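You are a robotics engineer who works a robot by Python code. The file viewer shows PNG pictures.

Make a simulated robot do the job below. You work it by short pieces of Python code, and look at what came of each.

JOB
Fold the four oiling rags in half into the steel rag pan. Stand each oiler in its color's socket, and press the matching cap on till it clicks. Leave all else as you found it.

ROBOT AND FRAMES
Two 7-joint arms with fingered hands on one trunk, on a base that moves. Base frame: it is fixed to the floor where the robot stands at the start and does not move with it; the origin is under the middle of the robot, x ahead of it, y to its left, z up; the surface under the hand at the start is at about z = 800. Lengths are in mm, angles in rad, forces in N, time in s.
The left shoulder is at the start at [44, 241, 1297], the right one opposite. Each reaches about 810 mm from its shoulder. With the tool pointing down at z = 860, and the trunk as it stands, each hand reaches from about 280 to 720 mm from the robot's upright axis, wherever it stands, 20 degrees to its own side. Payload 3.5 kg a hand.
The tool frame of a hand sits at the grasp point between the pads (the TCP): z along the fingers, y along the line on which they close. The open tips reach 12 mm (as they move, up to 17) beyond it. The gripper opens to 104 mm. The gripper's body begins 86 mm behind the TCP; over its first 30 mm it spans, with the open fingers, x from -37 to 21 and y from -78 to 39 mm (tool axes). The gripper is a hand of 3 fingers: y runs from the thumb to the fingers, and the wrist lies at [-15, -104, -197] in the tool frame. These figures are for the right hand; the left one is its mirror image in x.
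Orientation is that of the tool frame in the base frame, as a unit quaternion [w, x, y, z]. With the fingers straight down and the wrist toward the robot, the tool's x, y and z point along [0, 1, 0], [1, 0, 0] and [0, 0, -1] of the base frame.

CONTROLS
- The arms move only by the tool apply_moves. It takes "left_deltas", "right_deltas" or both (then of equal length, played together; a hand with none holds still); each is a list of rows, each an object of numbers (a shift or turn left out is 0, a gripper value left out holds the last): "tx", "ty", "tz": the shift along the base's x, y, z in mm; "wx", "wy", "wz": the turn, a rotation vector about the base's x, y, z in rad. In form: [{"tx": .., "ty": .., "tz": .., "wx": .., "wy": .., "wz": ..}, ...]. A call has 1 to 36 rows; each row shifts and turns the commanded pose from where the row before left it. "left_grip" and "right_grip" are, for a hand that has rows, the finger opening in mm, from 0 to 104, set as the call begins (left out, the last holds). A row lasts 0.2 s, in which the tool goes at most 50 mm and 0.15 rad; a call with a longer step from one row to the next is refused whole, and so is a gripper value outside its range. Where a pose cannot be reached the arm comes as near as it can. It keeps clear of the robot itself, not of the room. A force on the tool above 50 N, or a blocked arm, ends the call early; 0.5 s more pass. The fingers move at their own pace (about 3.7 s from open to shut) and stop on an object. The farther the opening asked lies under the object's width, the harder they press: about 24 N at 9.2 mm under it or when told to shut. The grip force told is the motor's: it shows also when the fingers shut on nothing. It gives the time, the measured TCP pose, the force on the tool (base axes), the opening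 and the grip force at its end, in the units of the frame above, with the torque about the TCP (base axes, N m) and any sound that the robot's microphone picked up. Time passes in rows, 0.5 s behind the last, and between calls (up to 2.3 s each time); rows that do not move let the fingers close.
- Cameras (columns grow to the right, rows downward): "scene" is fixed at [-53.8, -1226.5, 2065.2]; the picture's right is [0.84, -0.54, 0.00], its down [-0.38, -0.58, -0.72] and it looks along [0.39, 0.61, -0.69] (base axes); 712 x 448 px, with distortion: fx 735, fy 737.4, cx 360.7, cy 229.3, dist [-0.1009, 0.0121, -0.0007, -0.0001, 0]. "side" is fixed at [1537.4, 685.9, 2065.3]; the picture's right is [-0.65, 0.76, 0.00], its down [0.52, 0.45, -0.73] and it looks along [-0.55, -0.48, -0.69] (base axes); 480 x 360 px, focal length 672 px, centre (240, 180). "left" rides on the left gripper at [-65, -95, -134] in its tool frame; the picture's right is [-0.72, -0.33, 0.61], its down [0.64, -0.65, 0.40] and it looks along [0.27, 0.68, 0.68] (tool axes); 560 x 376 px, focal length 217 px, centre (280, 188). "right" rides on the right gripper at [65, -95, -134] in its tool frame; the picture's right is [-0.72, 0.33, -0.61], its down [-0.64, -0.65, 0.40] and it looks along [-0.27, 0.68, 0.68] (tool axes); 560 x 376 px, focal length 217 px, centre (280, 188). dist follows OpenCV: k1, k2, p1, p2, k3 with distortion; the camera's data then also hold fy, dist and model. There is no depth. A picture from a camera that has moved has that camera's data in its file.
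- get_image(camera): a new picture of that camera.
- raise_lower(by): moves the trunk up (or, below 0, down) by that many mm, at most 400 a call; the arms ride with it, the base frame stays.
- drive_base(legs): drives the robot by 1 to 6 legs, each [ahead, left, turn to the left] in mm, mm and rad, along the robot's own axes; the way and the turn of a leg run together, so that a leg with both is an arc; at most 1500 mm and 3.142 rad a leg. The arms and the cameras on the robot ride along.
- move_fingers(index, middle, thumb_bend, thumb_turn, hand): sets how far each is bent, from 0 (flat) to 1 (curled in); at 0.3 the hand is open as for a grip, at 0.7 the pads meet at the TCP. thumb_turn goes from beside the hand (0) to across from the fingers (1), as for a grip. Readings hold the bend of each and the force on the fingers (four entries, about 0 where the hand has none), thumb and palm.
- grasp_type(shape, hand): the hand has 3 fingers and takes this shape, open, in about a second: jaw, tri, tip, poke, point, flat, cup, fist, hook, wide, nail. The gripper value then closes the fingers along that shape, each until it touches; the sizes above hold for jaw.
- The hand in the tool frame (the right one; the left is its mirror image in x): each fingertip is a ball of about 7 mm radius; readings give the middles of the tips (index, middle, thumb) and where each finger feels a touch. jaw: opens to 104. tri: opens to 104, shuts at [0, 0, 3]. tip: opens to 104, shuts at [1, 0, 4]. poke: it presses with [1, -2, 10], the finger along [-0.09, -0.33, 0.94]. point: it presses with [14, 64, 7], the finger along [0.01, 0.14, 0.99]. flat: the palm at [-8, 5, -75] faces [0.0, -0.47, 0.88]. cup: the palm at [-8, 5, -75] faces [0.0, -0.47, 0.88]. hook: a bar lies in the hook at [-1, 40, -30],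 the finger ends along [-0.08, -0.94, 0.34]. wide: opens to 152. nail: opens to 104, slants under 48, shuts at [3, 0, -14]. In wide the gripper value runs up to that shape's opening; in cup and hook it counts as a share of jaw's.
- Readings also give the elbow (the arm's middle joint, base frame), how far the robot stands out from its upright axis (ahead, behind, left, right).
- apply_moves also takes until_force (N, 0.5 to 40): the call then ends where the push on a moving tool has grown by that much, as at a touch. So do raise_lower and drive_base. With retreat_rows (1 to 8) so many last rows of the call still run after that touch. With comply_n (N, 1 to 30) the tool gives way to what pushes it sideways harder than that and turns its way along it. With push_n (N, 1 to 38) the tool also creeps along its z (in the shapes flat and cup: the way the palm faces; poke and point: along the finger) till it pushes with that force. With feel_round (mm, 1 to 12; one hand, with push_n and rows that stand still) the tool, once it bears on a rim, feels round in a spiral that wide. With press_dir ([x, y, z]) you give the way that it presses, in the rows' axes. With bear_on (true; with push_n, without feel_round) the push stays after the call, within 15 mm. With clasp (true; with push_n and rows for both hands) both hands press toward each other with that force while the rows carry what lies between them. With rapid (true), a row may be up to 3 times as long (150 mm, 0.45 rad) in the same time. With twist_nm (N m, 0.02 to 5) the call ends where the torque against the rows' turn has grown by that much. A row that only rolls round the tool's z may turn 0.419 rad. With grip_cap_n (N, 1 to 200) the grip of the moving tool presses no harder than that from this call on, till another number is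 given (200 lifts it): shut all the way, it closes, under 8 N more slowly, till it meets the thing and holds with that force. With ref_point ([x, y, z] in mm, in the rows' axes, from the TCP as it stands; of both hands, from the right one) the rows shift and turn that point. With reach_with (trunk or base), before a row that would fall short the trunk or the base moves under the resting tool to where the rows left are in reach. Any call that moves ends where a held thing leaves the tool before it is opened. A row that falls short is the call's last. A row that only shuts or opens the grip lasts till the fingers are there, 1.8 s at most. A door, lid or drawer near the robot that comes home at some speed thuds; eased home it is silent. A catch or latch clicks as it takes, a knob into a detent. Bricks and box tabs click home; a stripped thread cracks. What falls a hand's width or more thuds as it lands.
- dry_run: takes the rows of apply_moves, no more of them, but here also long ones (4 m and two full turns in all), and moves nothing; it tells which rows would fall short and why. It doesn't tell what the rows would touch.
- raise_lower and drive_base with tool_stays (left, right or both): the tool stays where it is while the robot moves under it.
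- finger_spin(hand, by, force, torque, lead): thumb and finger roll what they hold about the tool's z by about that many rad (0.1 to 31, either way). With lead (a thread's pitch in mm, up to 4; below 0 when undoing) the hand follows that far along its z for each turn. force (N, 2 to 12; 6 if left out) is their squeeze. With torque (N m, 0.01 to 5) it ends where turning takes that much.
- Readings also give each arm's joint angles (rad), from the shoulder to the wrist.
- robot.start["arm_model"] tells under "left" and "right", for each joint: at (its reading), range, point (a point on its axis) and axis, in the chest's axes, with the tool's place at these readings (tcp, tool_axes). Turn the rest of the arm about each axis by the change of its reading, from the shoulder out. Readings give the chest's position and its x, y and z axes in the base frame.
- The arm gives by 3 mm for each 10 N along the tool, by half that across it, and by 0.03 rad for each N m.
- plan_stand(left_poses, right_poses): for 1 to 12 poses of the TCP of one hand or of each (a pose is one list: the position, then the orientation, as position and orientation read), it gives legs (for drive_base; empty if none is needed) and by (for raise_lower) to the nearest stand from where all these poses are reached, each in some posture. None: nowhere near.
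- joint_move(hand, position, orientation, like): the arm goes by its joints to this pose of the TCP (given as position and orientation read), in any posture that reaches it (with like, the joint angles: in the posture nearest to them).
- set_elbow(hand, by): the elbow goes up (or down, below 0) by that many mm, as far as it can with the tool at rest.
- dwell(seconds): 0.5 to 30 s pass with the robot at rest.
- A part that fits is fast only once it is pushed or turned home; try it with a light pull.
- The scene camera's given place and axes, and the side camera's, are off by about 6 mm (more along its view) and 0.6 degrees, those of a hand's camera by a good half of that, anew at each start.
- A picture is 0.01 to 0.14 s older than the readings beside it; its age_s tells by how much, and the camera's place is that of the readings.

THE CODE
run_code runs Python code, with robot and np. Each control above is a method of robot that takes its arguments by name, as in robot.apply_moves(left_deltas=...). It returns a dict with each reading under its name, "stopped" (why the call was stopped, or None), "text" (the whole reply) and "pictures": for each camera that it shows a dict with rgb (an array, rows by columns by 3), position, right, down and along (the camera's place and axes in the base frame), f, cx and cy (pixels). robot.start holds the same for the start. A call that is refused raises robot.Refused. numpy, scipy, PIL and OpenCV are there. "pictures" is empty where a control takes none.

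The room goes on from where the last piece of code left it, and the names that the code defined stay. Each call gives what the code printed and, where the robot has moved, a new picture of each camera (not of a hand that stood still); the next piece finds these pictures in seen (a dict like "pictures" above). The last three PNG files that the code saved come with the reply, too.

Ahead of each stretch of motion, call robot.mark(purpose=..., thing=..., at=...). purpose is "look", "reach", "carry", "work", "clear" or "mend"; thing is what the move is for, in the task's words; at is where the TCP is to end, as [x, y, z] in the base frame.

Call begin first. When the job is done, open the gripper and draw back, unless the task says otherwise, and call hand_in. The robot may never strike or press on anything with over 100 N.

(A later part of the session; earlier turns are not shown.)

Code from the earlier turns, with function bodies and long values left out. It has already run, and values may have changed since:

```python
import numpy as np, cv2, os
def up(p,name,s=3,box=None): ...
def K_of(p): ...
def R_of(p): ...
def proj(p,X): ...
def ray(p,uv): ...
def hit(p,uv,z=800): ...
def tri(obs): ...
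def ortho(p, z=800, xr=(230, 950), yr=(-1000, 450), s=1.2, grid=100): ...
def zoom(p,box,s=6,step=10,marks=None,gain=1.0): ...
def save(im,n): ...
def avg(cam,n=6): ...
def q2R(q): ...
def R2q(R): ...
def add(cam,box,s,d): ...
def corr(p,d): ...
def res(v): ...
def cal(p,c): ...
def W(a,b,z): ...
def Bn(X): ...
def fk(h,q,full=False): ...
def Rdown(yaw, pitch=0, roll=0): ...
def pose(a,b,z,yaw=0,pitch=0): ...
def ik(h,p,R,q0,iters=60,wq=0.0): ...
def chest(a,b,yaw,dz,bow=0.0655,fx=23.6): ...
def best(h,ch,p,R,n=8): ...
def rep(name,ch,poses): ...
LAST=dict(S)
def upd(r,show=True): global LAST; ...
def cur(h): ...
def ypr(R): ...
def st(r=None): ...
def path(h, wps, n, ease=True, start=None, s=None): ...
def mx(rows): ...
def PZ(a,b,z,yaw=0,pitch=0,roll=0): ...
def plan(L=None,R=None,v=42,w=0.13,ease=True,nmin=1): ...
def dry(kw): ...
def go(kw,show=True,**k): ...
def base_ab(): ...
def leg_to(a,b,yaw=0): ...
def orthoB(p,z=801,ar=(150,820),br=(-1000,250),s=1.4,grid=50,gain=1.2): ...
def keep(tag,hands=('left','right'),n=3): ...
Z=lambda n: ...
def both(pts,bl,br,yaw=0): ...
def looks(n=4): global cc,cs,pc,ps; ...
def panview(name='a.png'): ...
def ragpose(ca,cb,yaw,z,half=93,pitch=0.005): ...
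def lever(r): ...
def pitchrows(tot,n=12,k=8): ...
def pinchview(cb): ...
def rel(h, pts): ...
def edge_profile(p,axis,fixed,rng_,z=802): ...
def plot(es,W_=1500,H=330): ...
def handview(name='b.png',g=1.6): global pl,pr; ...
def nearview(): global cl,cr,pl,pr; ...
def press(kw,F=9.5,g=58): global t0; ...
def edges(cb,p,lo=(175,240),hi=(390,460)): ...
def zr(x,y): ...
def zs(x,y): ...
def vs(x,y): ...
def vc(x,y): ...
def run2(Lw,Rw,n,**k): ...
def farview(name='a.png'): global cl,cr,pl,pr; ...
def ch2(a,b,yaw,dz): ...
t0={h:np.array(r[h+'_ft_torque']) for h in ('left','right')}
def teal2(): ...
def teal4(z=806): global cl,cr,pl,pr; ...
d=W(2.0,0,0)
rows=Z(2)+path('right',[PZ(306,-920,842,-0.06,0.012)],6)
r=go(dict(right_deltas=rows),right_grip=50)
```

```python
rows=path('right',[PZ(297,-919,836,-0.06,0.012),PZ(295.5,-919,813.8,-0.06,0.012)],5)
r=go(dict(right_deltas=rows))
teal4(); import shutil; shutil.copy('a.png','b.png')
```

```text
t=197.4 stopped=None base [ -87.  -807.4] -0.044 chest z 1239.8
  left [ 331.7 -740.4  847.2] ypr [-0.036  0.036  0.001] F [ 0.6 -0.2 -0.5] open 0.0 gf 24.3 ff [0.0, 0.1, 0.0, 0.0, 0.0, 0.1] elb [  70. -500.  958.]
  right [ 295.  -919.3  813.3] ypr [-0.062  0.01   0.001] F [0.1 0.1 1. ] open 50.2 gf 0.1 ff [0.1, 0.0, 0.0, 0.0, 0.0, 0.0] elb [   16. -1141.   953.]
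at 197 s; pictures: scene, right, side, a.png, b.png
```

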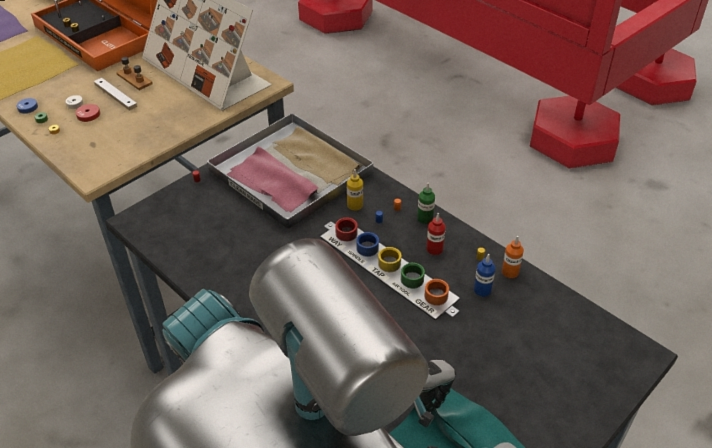

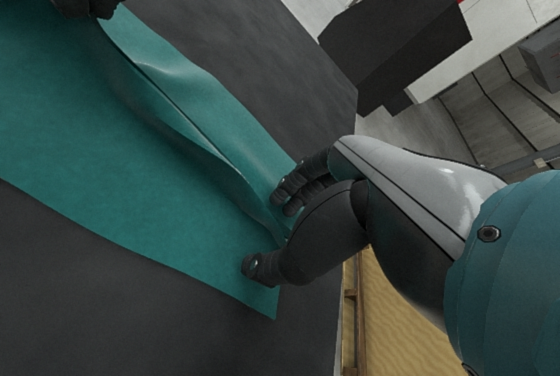

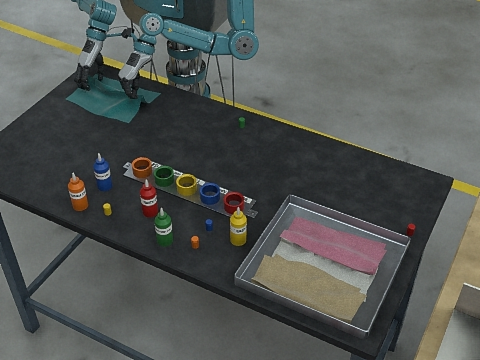

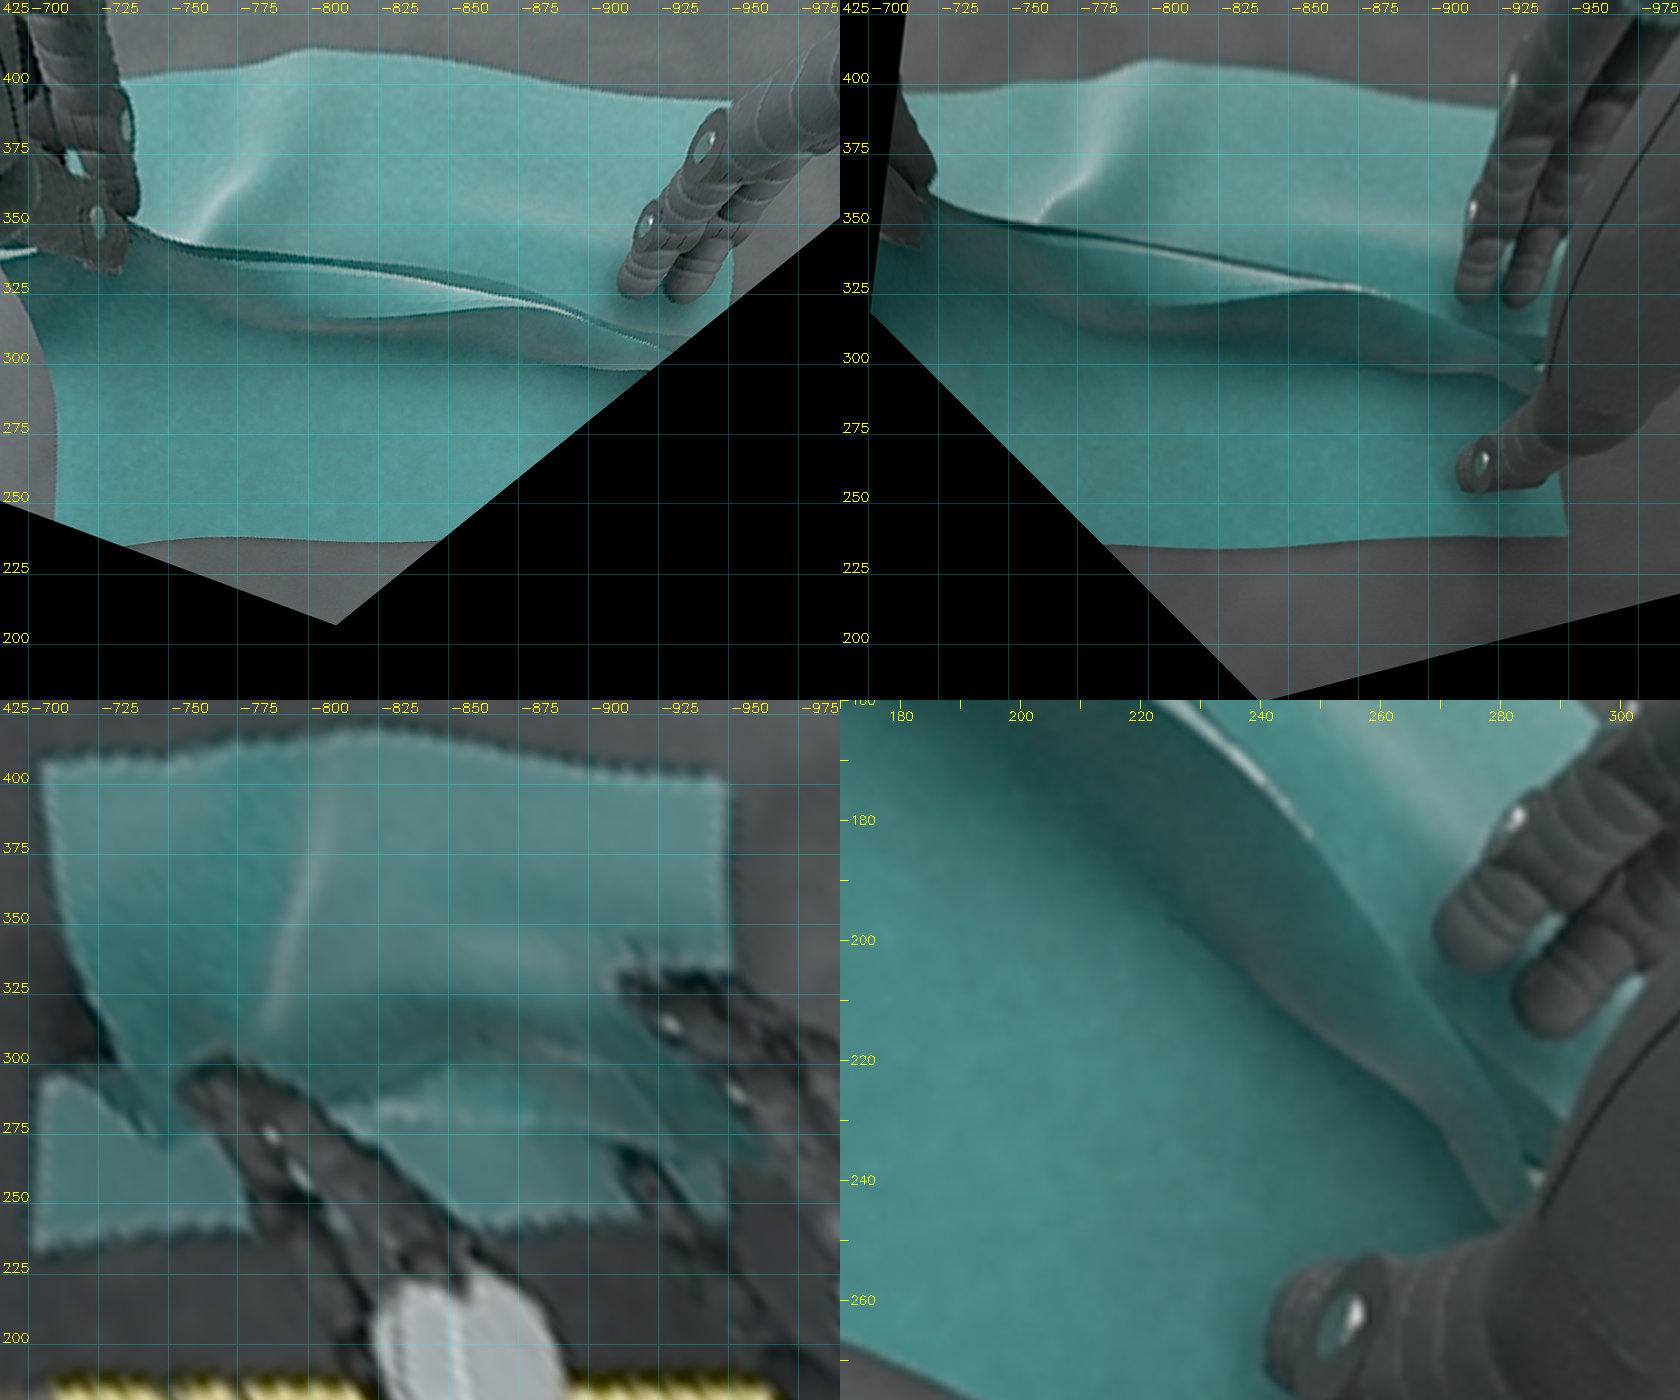

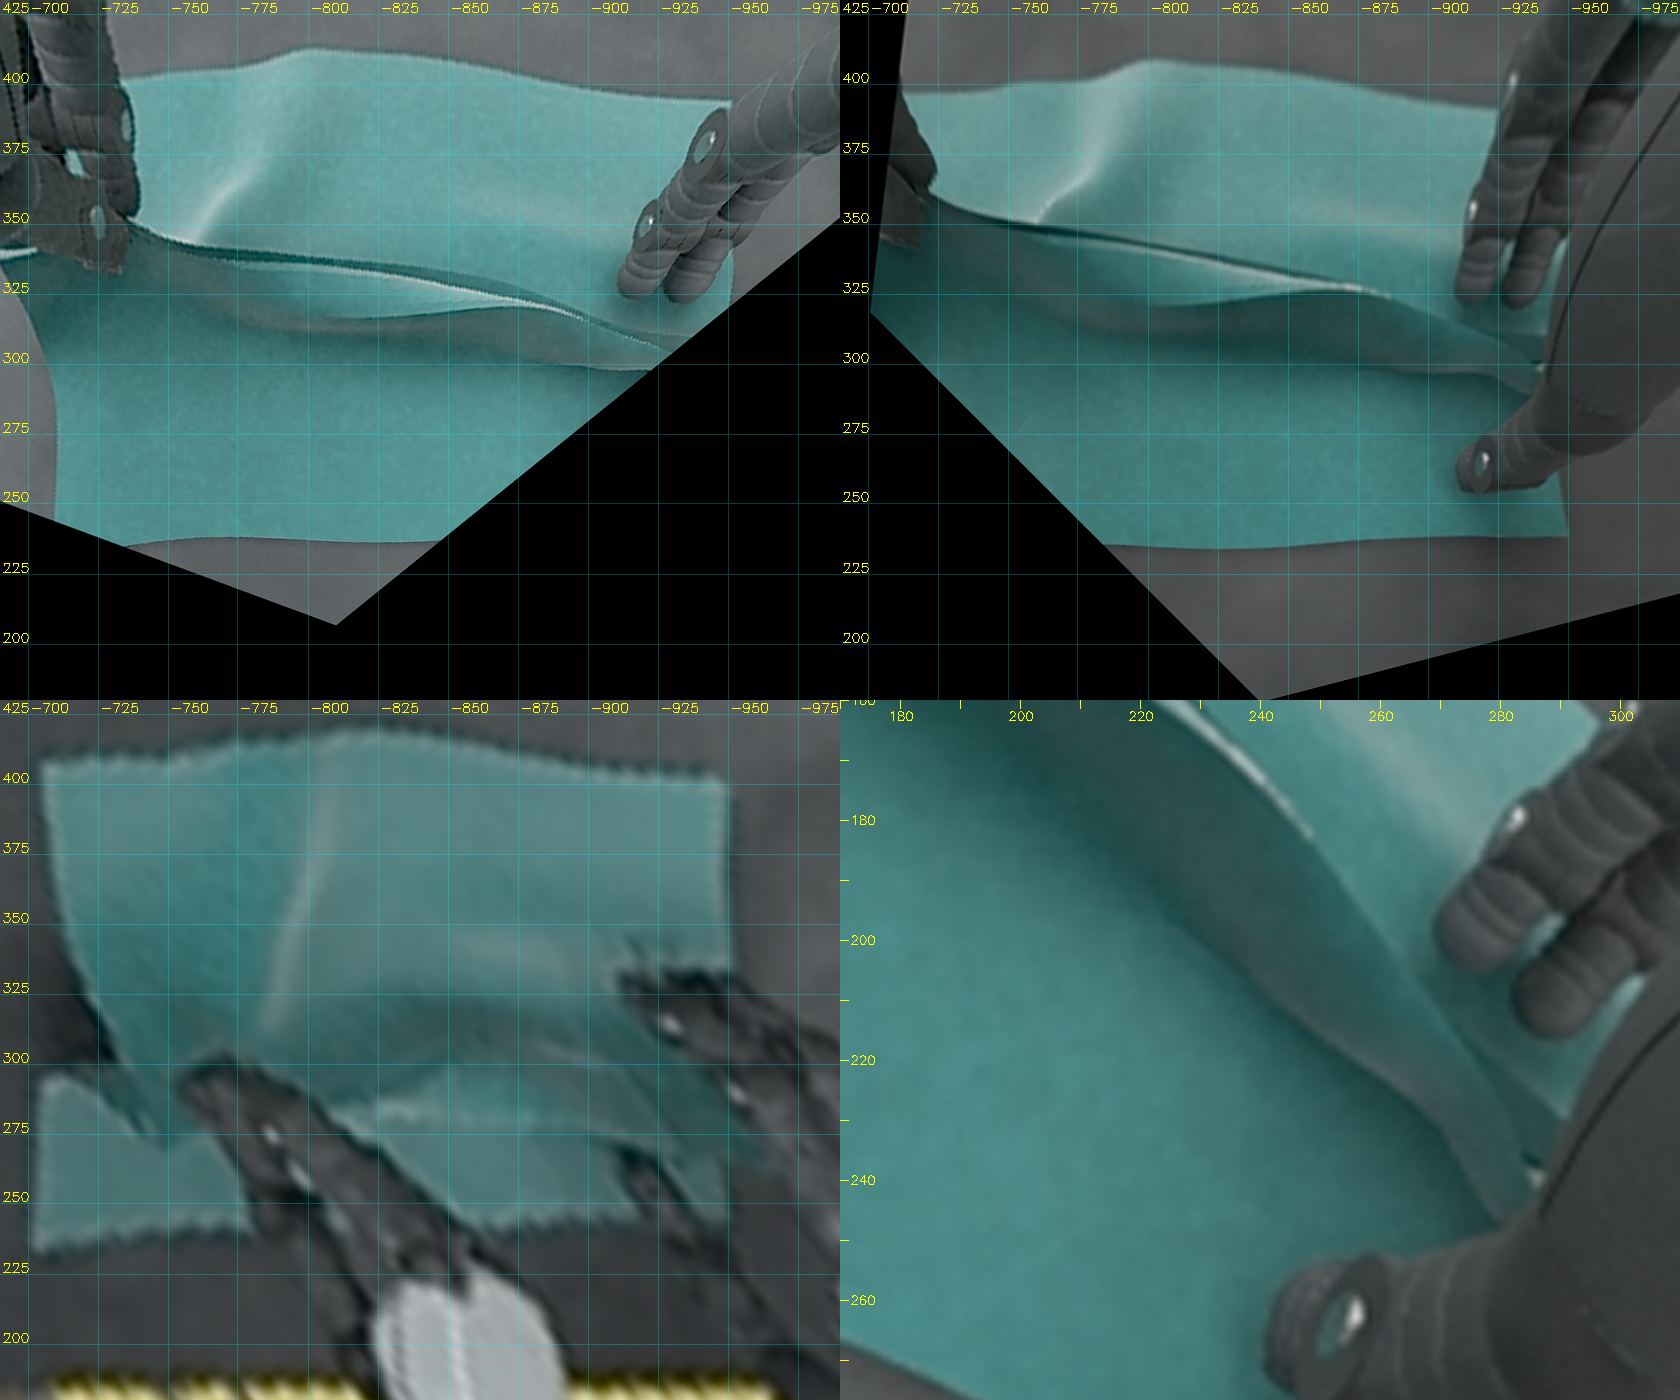

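```python
t0['right']=np.array(LAST['right_ft_torque'])-0*np.array([0,0,0])
rows=pitchrows(0.03,4,2)
r=go(dict(right_deltas=rows),push_n=4.5); lever(r)
d=W(-27/9,1.5/9*3,0)
rows=[dict(tx=float(d[0]),ty=float(d[1])) for _ in range(9)]+Z(1)
r=go(dict(right_deltas=rows),push_n=4.5,right_grip=102); lever(r)
teal4()
```

```text
t=198.3 stopped=None base [ -87.  -807.4] -0.044 chest z 1239.9
  left [ 331.4 -740.3  847.2] ypr [-0.036  0.036  0.001] F [0.2 0.1 0. ] open 0.0 gf 23.7 ff [0.1, 0.0, 0.0, 0.1, 0.0, 0.1] elb [  70. -500.  958.]
  right [ 295.4 -918.3  813.4] ypr [-0.062  0.039  0.007] F [-0.1 -0.7  6.3] open 50.8 gf 0.0 ff [0.1, 0.0, 0.0, 0.1, 0.0, 0.0] elb [   12. -1143.   953.]
code27:16: RuntimeWarning: divide by zero encountered in scalar divide
  print(h,'load at a %.0f b %.0f'%(-1000*t[1]/F,1000*t[0]/F),r[h+'_fingertips'])
left load at a -inf b -inf [[-5.9, -0.4, 3.1], [11.0, -5.2, 2.0], [-2.3, -12.9, 1.8]]
right load at a -38 b 5 [[5.4, 31.9, 4.4], [-11.1, 32.1, 5.0], [-0.1, -32.8, 3.0]]
t=200.8 stopped=None base [ -87.  -807.4] -0.044 chest z 1239.8
  left [ 331.8 -740.3  847.1] ypr [-0.036  0.036  0.001] F [-0.1 -0.4 -0.3] open 0.0 gf 24.2 ff [0.0, 0.1, 0.0, 0.1, 0.0, 0.0] elb [  70. -500.  958.]
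  right [ 269.6 -915.2  812.9] ypr [-0.062  0.037 -0.   ] F [2.3 0.3 3.7] open 98.2 gf 0.0 ff [0.0, 0.0, 0.0, 0.1, 0.0, 0.0] elb [   -6. -1144.   950.]
left load at a -58 b 47 [[-5.9, -0.4, 3.1], [11.0, -5.2, 2.0], [-2.3, -12.9, 1.8]]
right load at a -51 b 6 [[6.0, 56.7, 4.3], [-10.9, 58.0, 4.4], [0.1, -56.1, 3.5]]
at 201 s; pictures: scene, right, side, a.png
```

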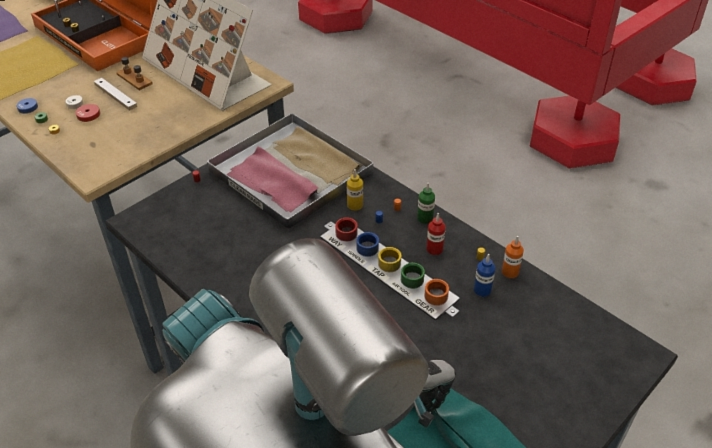

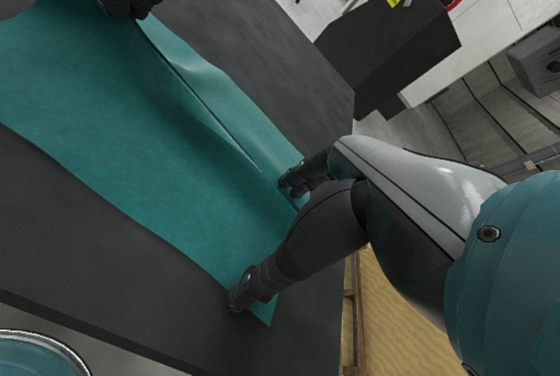

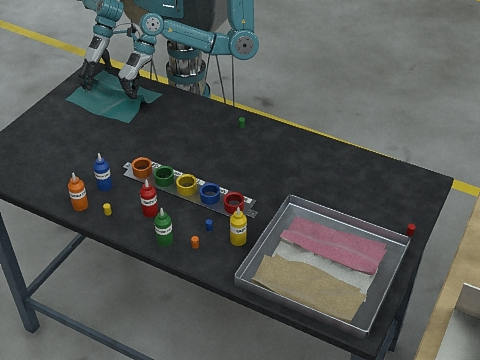

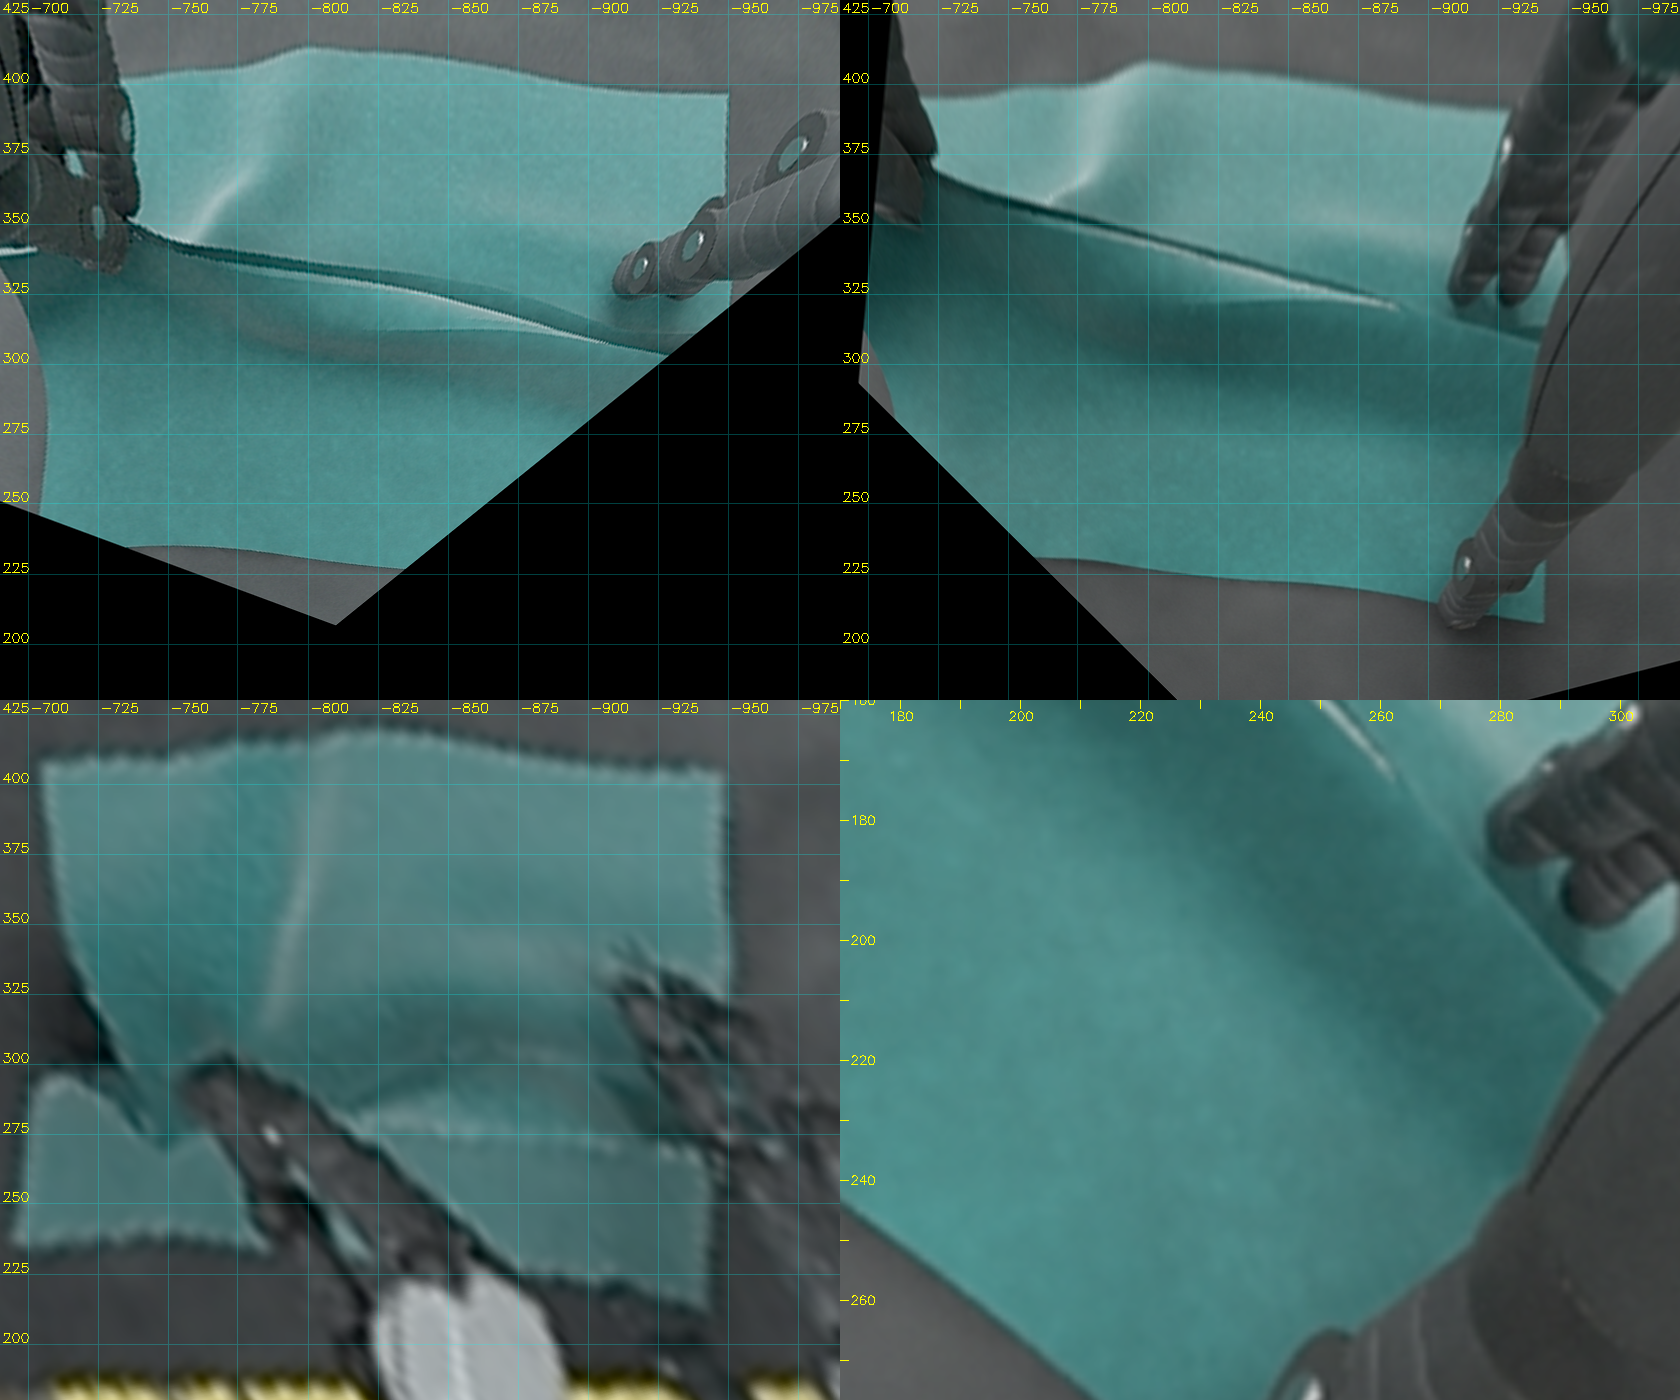

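```python
r=go(dict(right_deltas=[dict(tz=4.0)]),show=False)
rows=path('right',[PZ(300.5,-918,817,-0.06,-0.012)],9,False)
r=go(dict(right_deltas=rows),right_grip=44)
t0['right']=np.array(r['right_ft_torque'])
rows=[dict(tz=-2.5),dict(tz=-1.0)]+Z(3)
r=go(dict(right_deltas=rows),push_n=4.5); lever(r)
teal4()
```

```text
t=203.5 stopped=None base [ -87.  -807.4] -0.044 chest z 1239.8
  left [ 331.8 -740.3  847.2] ypr [-0.036  0.036  0.001] F [-0.1 -0.3 -0.1] open 0.0 gf 24.2 ff [0.0, 0.0, 0.0, 0.1, 0.0, 0.1] elb [  70. -500.  958.]
  right [ 300.1 -917.4  817. ] ypr [-0.062 -0.013 -0.003] F [-0.2 -0.4  0.6] open 44.8 gf 0.1 ff [0.0, 0.1, 0.0, 0.0, 0.0, 0.1] elb [   22. -1134.   952.]
t=204.9 stopped=None base [ -87.  -807.4] -0.044 chest z 1239.9
  left [ 331.4 -740.3  847.2] ypr [-0.036  0.036  0.001] F [ 0.4 -0.4 -0.1] open 0.0 gf 23.7 ff [0.1, 0.0, 0.0, 0.0, 0.0, 0.0] elb [  70. -500.  958.]
  right [ 300.6 -917.3  812.6] ypr [-0.062 -0.007  0.005] F [0.1 0.5 5.5] open 43.7 gf 0.0 ff [0.1, 0.0, 0.1, 0.0, 0.1, 0.0] elb [   20. -1135.   952.]
left load at a 705 b -55 [[-5.9, -0.4, 3.1], [11.0, -5.2, 2.0], [-2.3, -12.9, 1.8]]
right load at a 8 b -21 [[5.7, 28.0, 3.6], [-11.5, 29.2, 4.0], [-0.2, -28.8, 2.9]]
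at 205 s; pictures: scene, right, side, a.png
```

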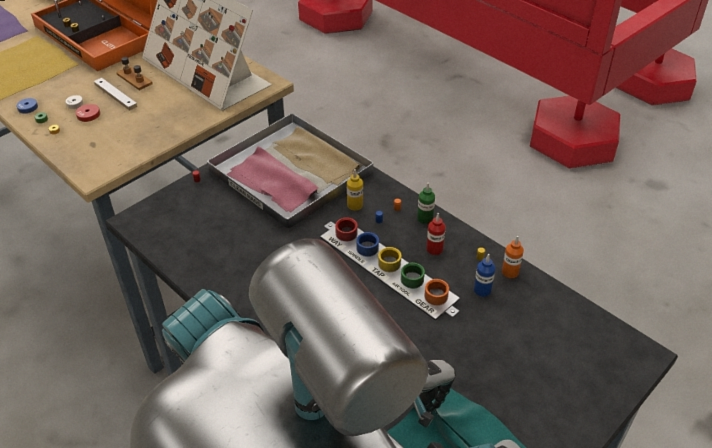

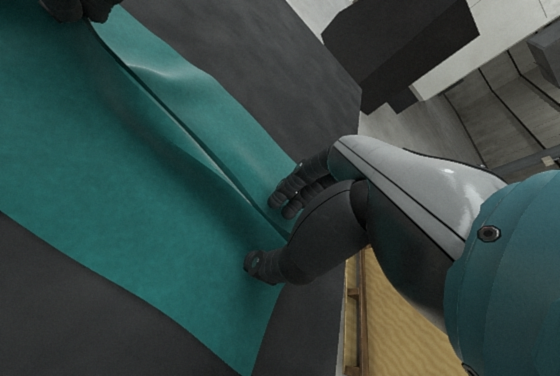

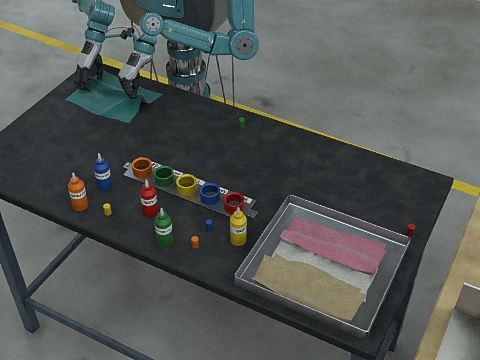

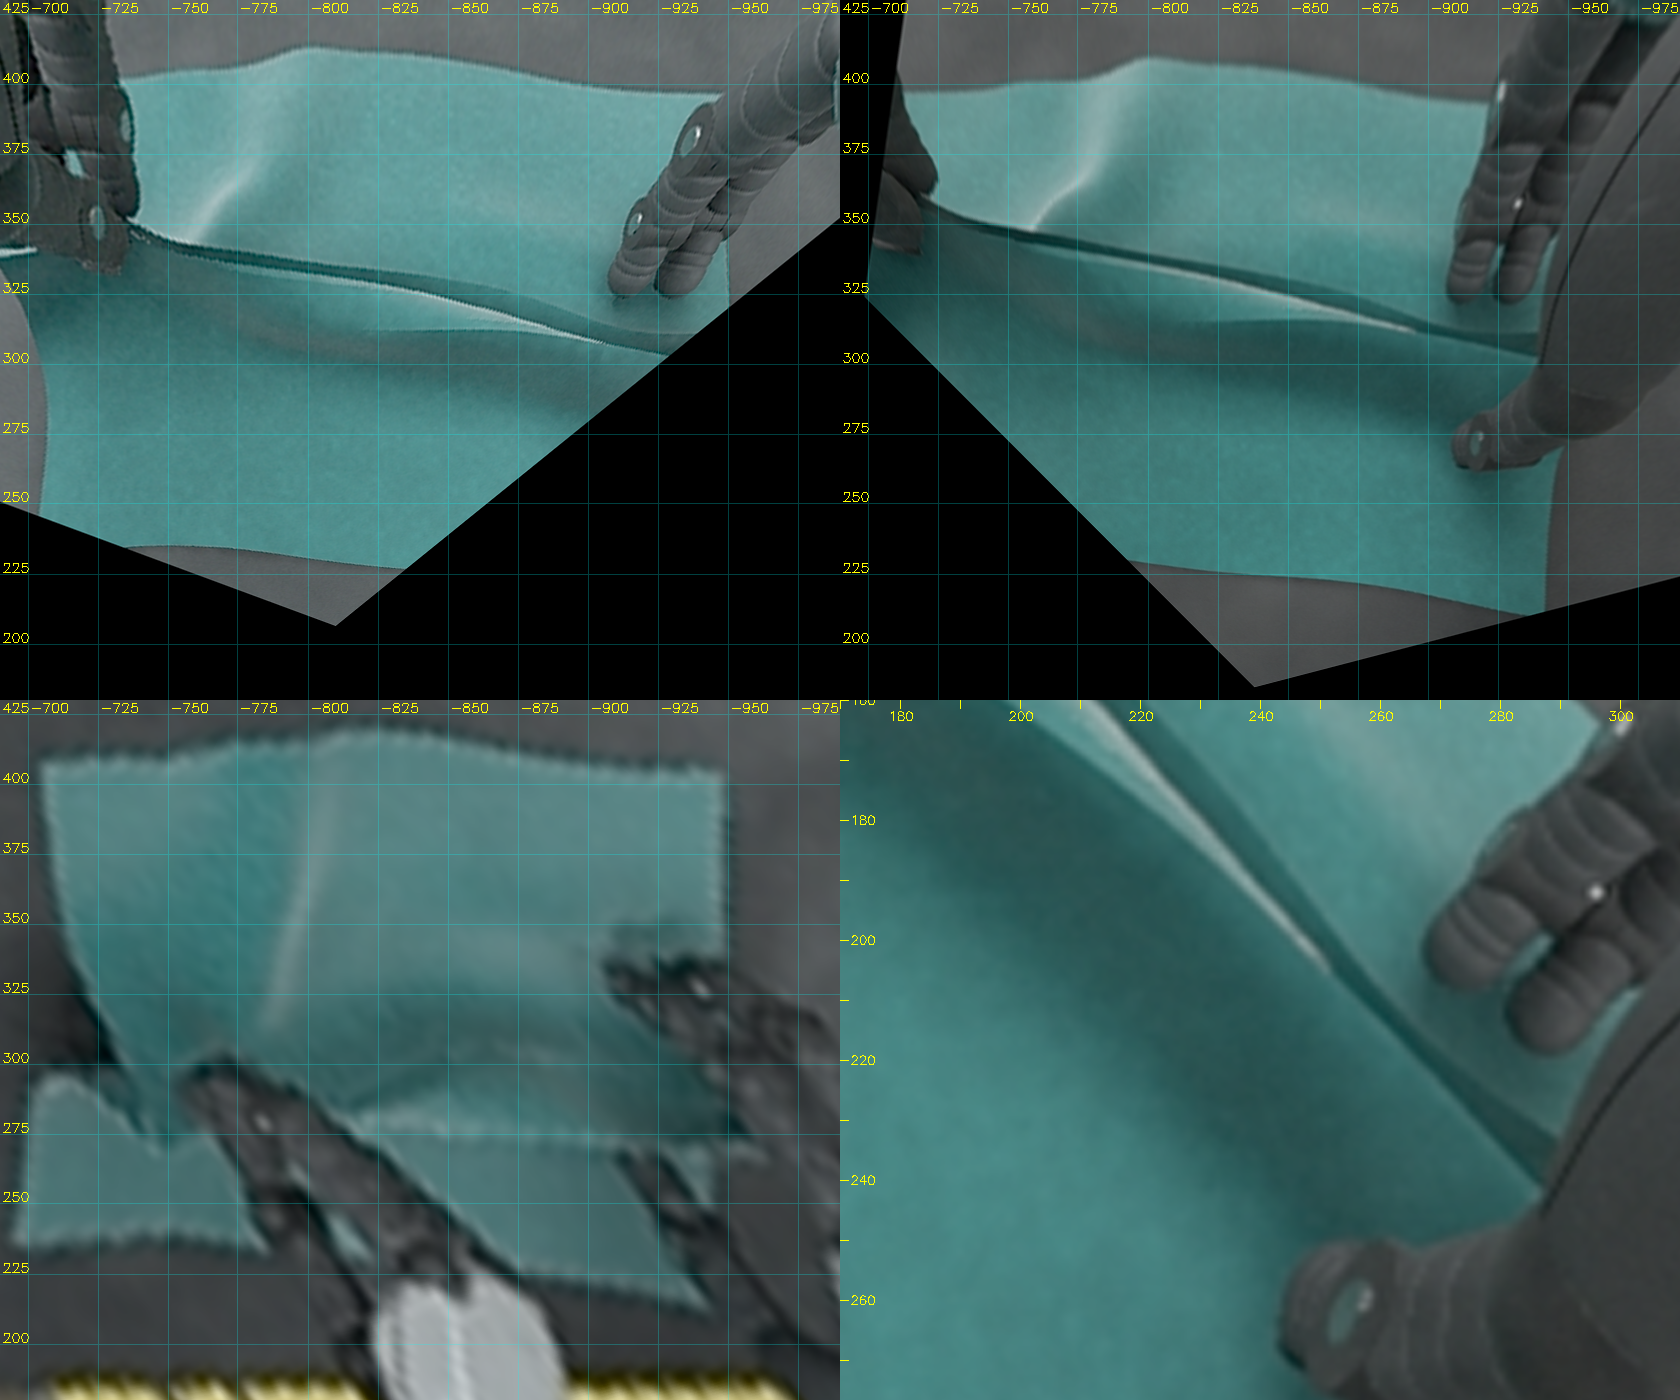

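```python
rows=pitchrows(-0.012,10,3)
d=W(-10/6,0,0)
for i in range(6): rows[i].update(tx=float(d[0]),ty=float(d[1]))
r=go(dict(right_deltas=rows),push_n=4.5,right_grip=0); lever(r)
teal4()
```

```text
t=207.4 stopped=None base [ -87.  -807.4] -0.044 chest z 1239.9
  left [ 331.3 -740.3  847.4] ypr [-0.036  0.036  0.001] F [ 0.6 -0.1  0. ] open 0.0 gf 23.6 ff [0.0, 0.0, 0.0, 0.0, 0.0, 0.0] elb [  70. -500.  958.]
  right [ 289.4 -917.1  812.9] ypr [-0.062 -0.024  0.   ] F [-1.6  0.9  6.8] open 11.2 gf 3.7 ff [0.0, 0.0, 0.0, 0.1, 0.0, 0.1] elb [   14. -1136.   951.]
left load at a -inf b -inf [[-5.9, -0.4, 3.1], [11.0, -5.2, 2.0], [-2.3, -12.9, 1.8]]
right load at a -27 b -6 [[6.5, 26.5, 3.2], [-11.2, 15.9, 3.9], [0.4, -4.7, 4.1]]
at 207 s; pictures: scene, right, side, a.png
```

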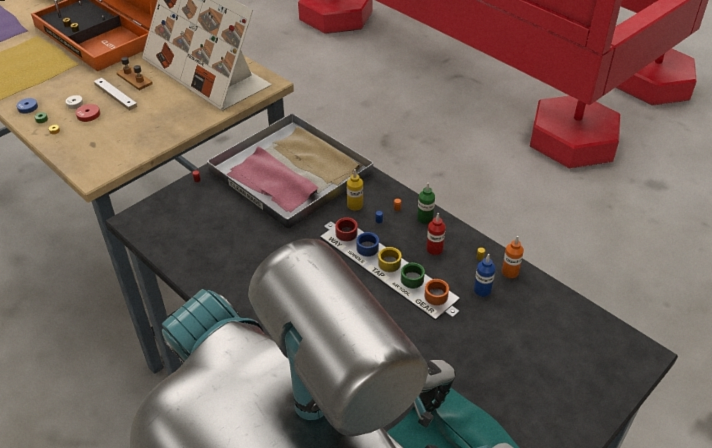

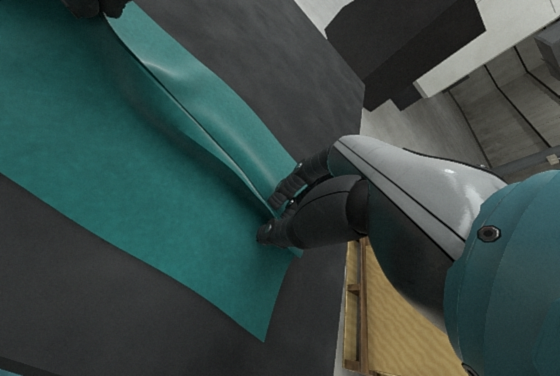

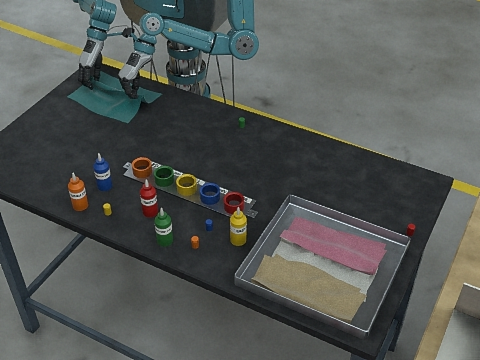

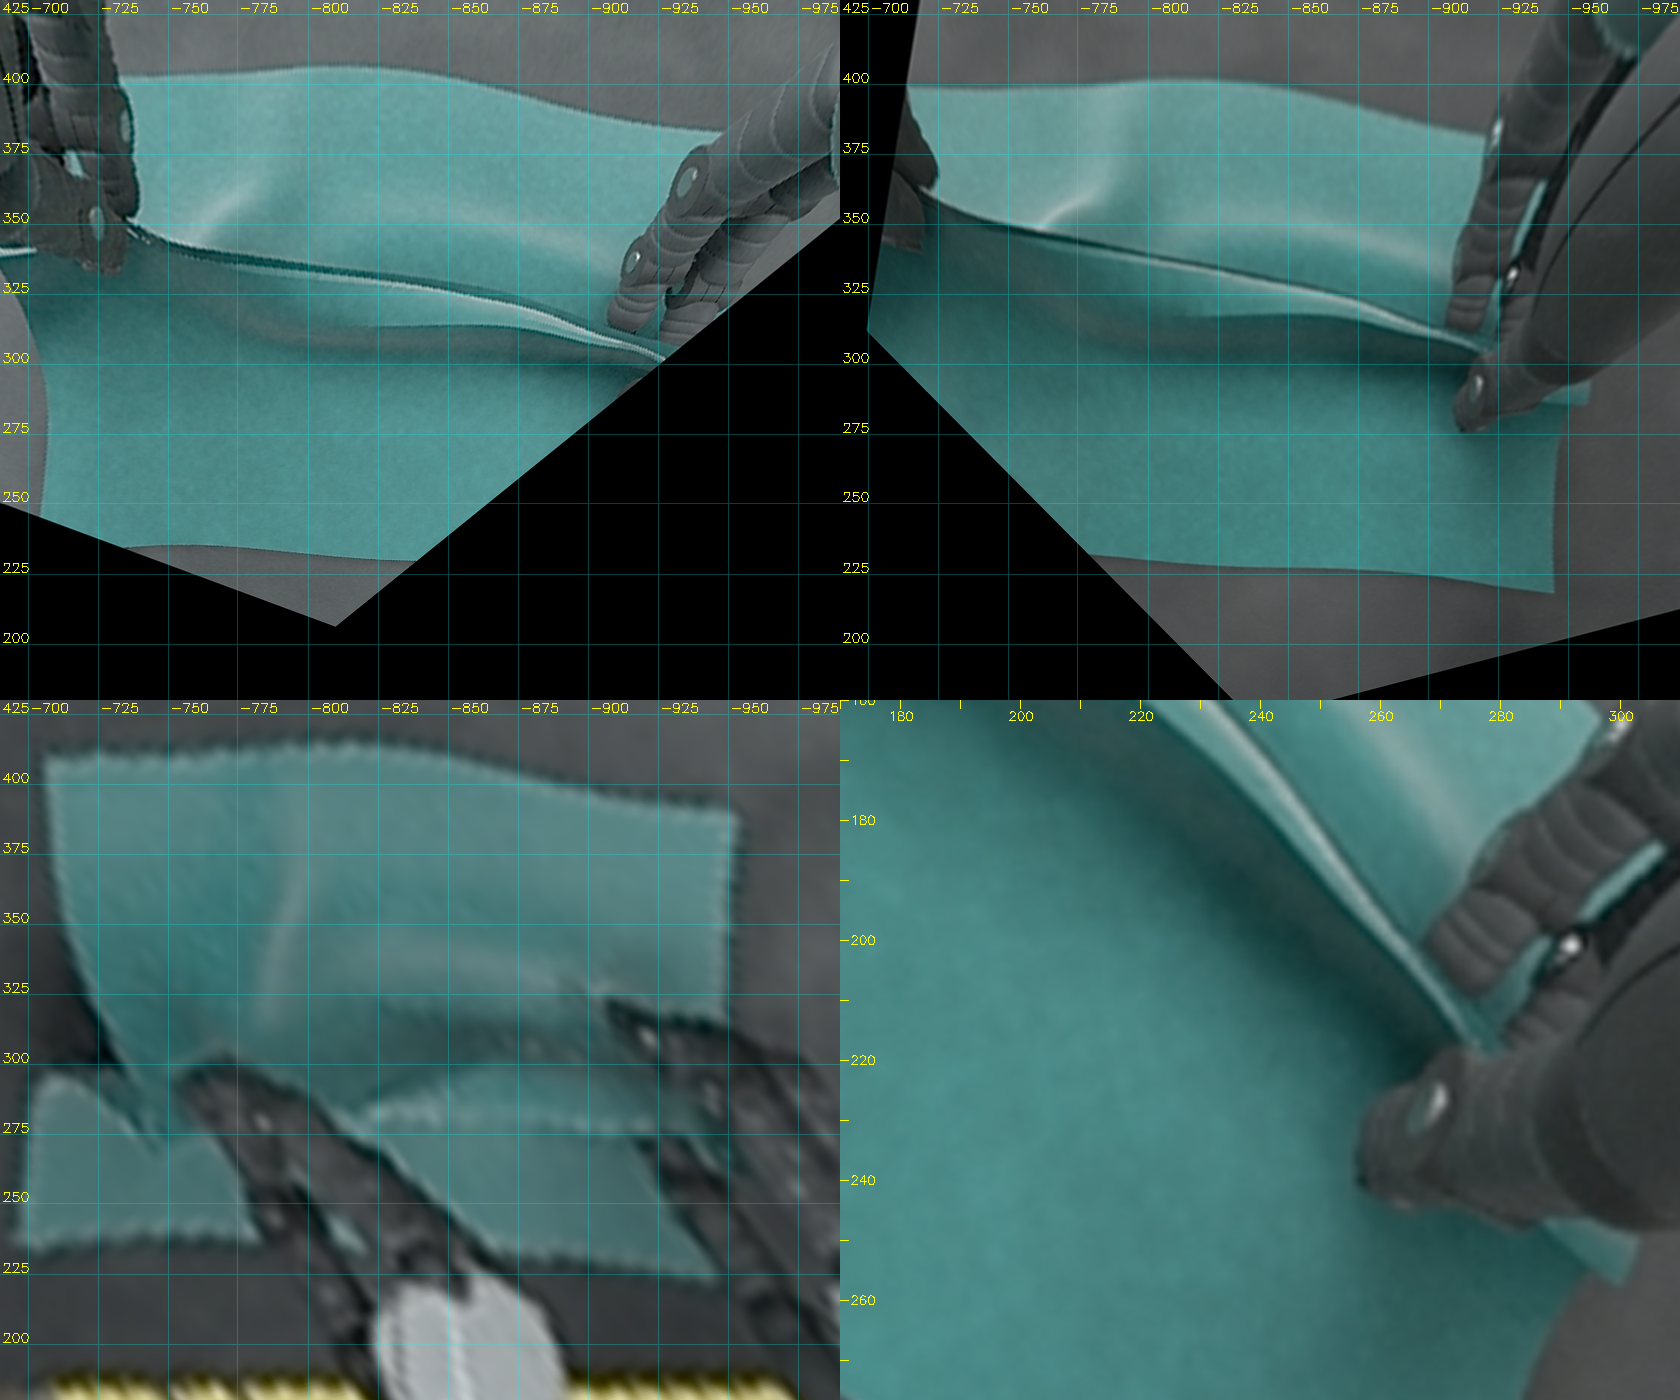

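```python
rows=[dict(tz=1.2)]+Z(6)
r=go(dict(right_deltas=rows),right_grip=0); print(r['right_fingertips'])
teal4()
```

```text
t=209.0 stopped=None base [ -87.  -807.4] -0.044 chest z 1239.9
  left [ 331.5 -740.3  847.3] ypr [-0.036  0.036  0.001] F [ 0.3 -0.7 -0.1] open 0.0 gf 24.0 ff [0.0, 0.0, 0.0, 0.0, 0.1, 0.0] elb [  70. -500.  958.]
  right [ 289.9 -917.6  812.7] ypr [-0.063 -0.024 -0.002] F [-1.   1.   2.5] open 6.7 gf 24.3 ff [0.1, 0.0, 0.0, 0.0, 0.0, 0.1] elb [   14. -1136.   951.]
[[5.9, 19.5, 2.9], [-10.8, 15.2, 3.5], [0.5, 4.9, 0.8]]
at 209 s; pictures: scene, side, a.png
```

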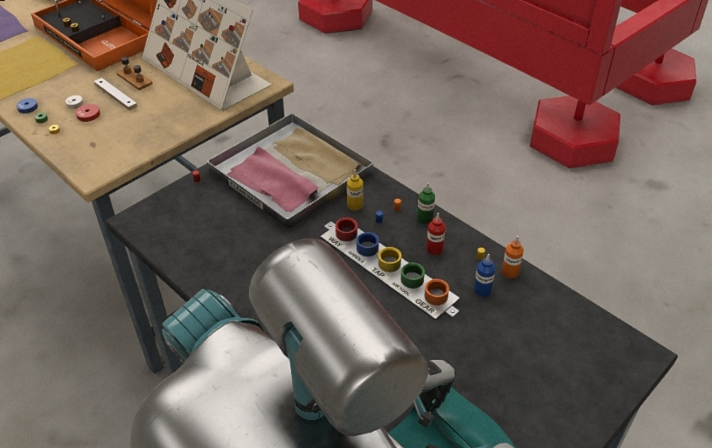

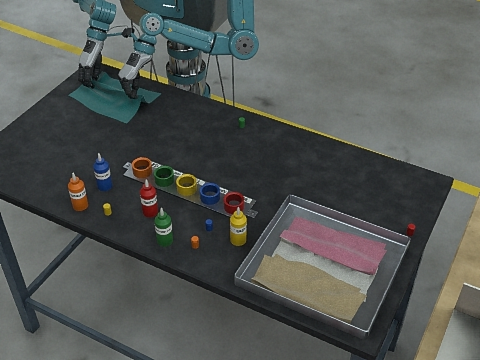

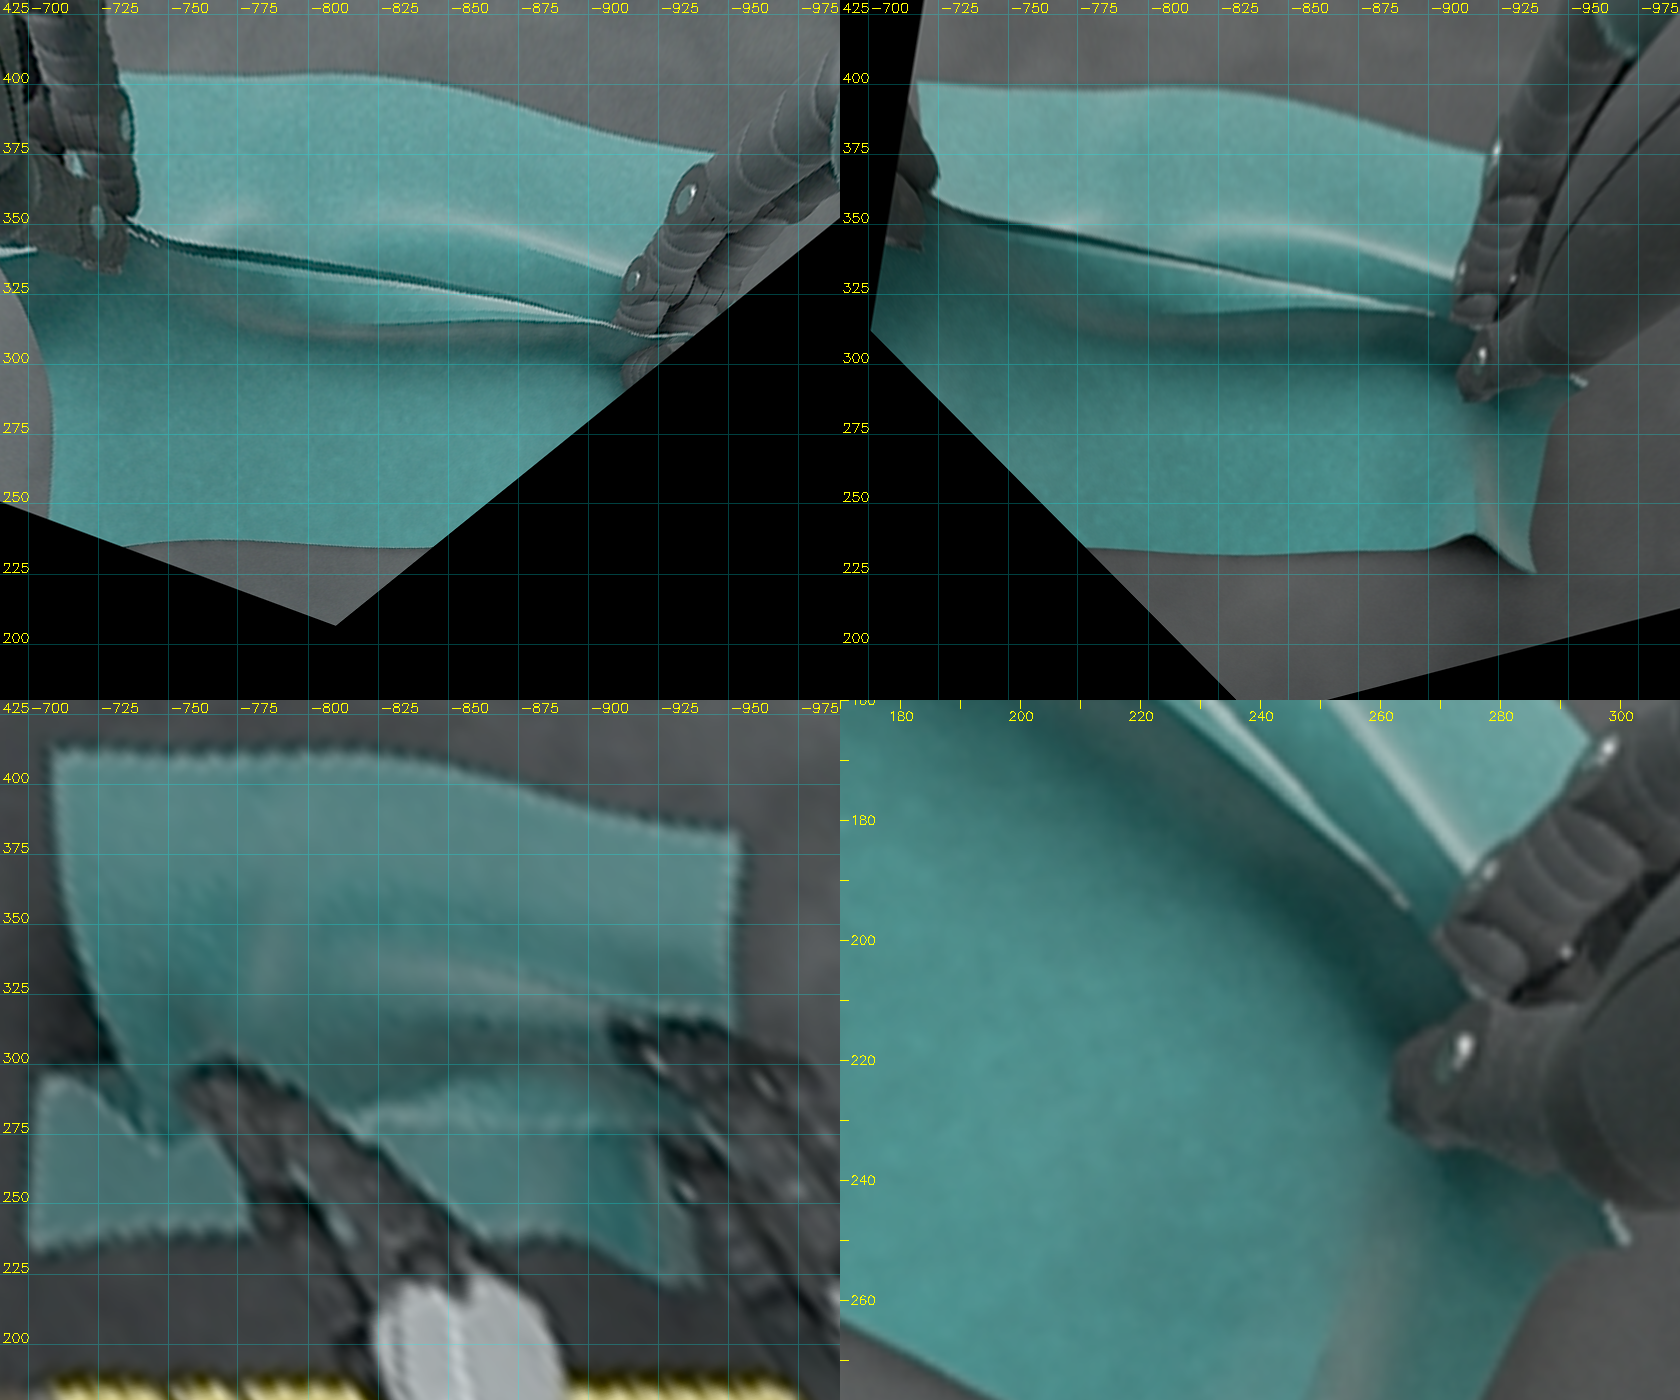

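```python
robot.mark(purpose='carry',thing='teal oiling rag',at=list(W(660,-68,842)))
rows=path('right',[PZ(291,-917.5,825,-0.06,-0.01),PZ(298,-918.5,847,-0.055,0.03)],6)
r=go(dict(right_deltas=rows)); print(r['right_fingertips'])
teal4()
```

```text
t=210.6 stopped=None base [ -87.  -807.4] -0.044 chest z 1239.8
  left [ 331.7 -740.4  847.2] ypr [-0.036  0.036  0.001] F [ 0.5 -0.6  0.3] open 0.0 gf 24.2 ff [0.1, 0.0, 0.1, 0.1, 0.0, 0.0] elb [  70. -500.  958.]
  right [ 298.3 -918.5  846.5] ypr [-0.055  0.023  0.004] F [-0.2  0.2  0. ] open 6.6 gf 24.2 ff [0.0, 0.1, 0.0, 0.0, 0.1, 0.0] elb [   22. -1135.   952.]
[[5.9, 19.5, 2.9], [-10.8, 15.2, 3.5], [0.5, 4.9, 0.8]]
at 211 s; pictures: scene, right, side, a.png
```

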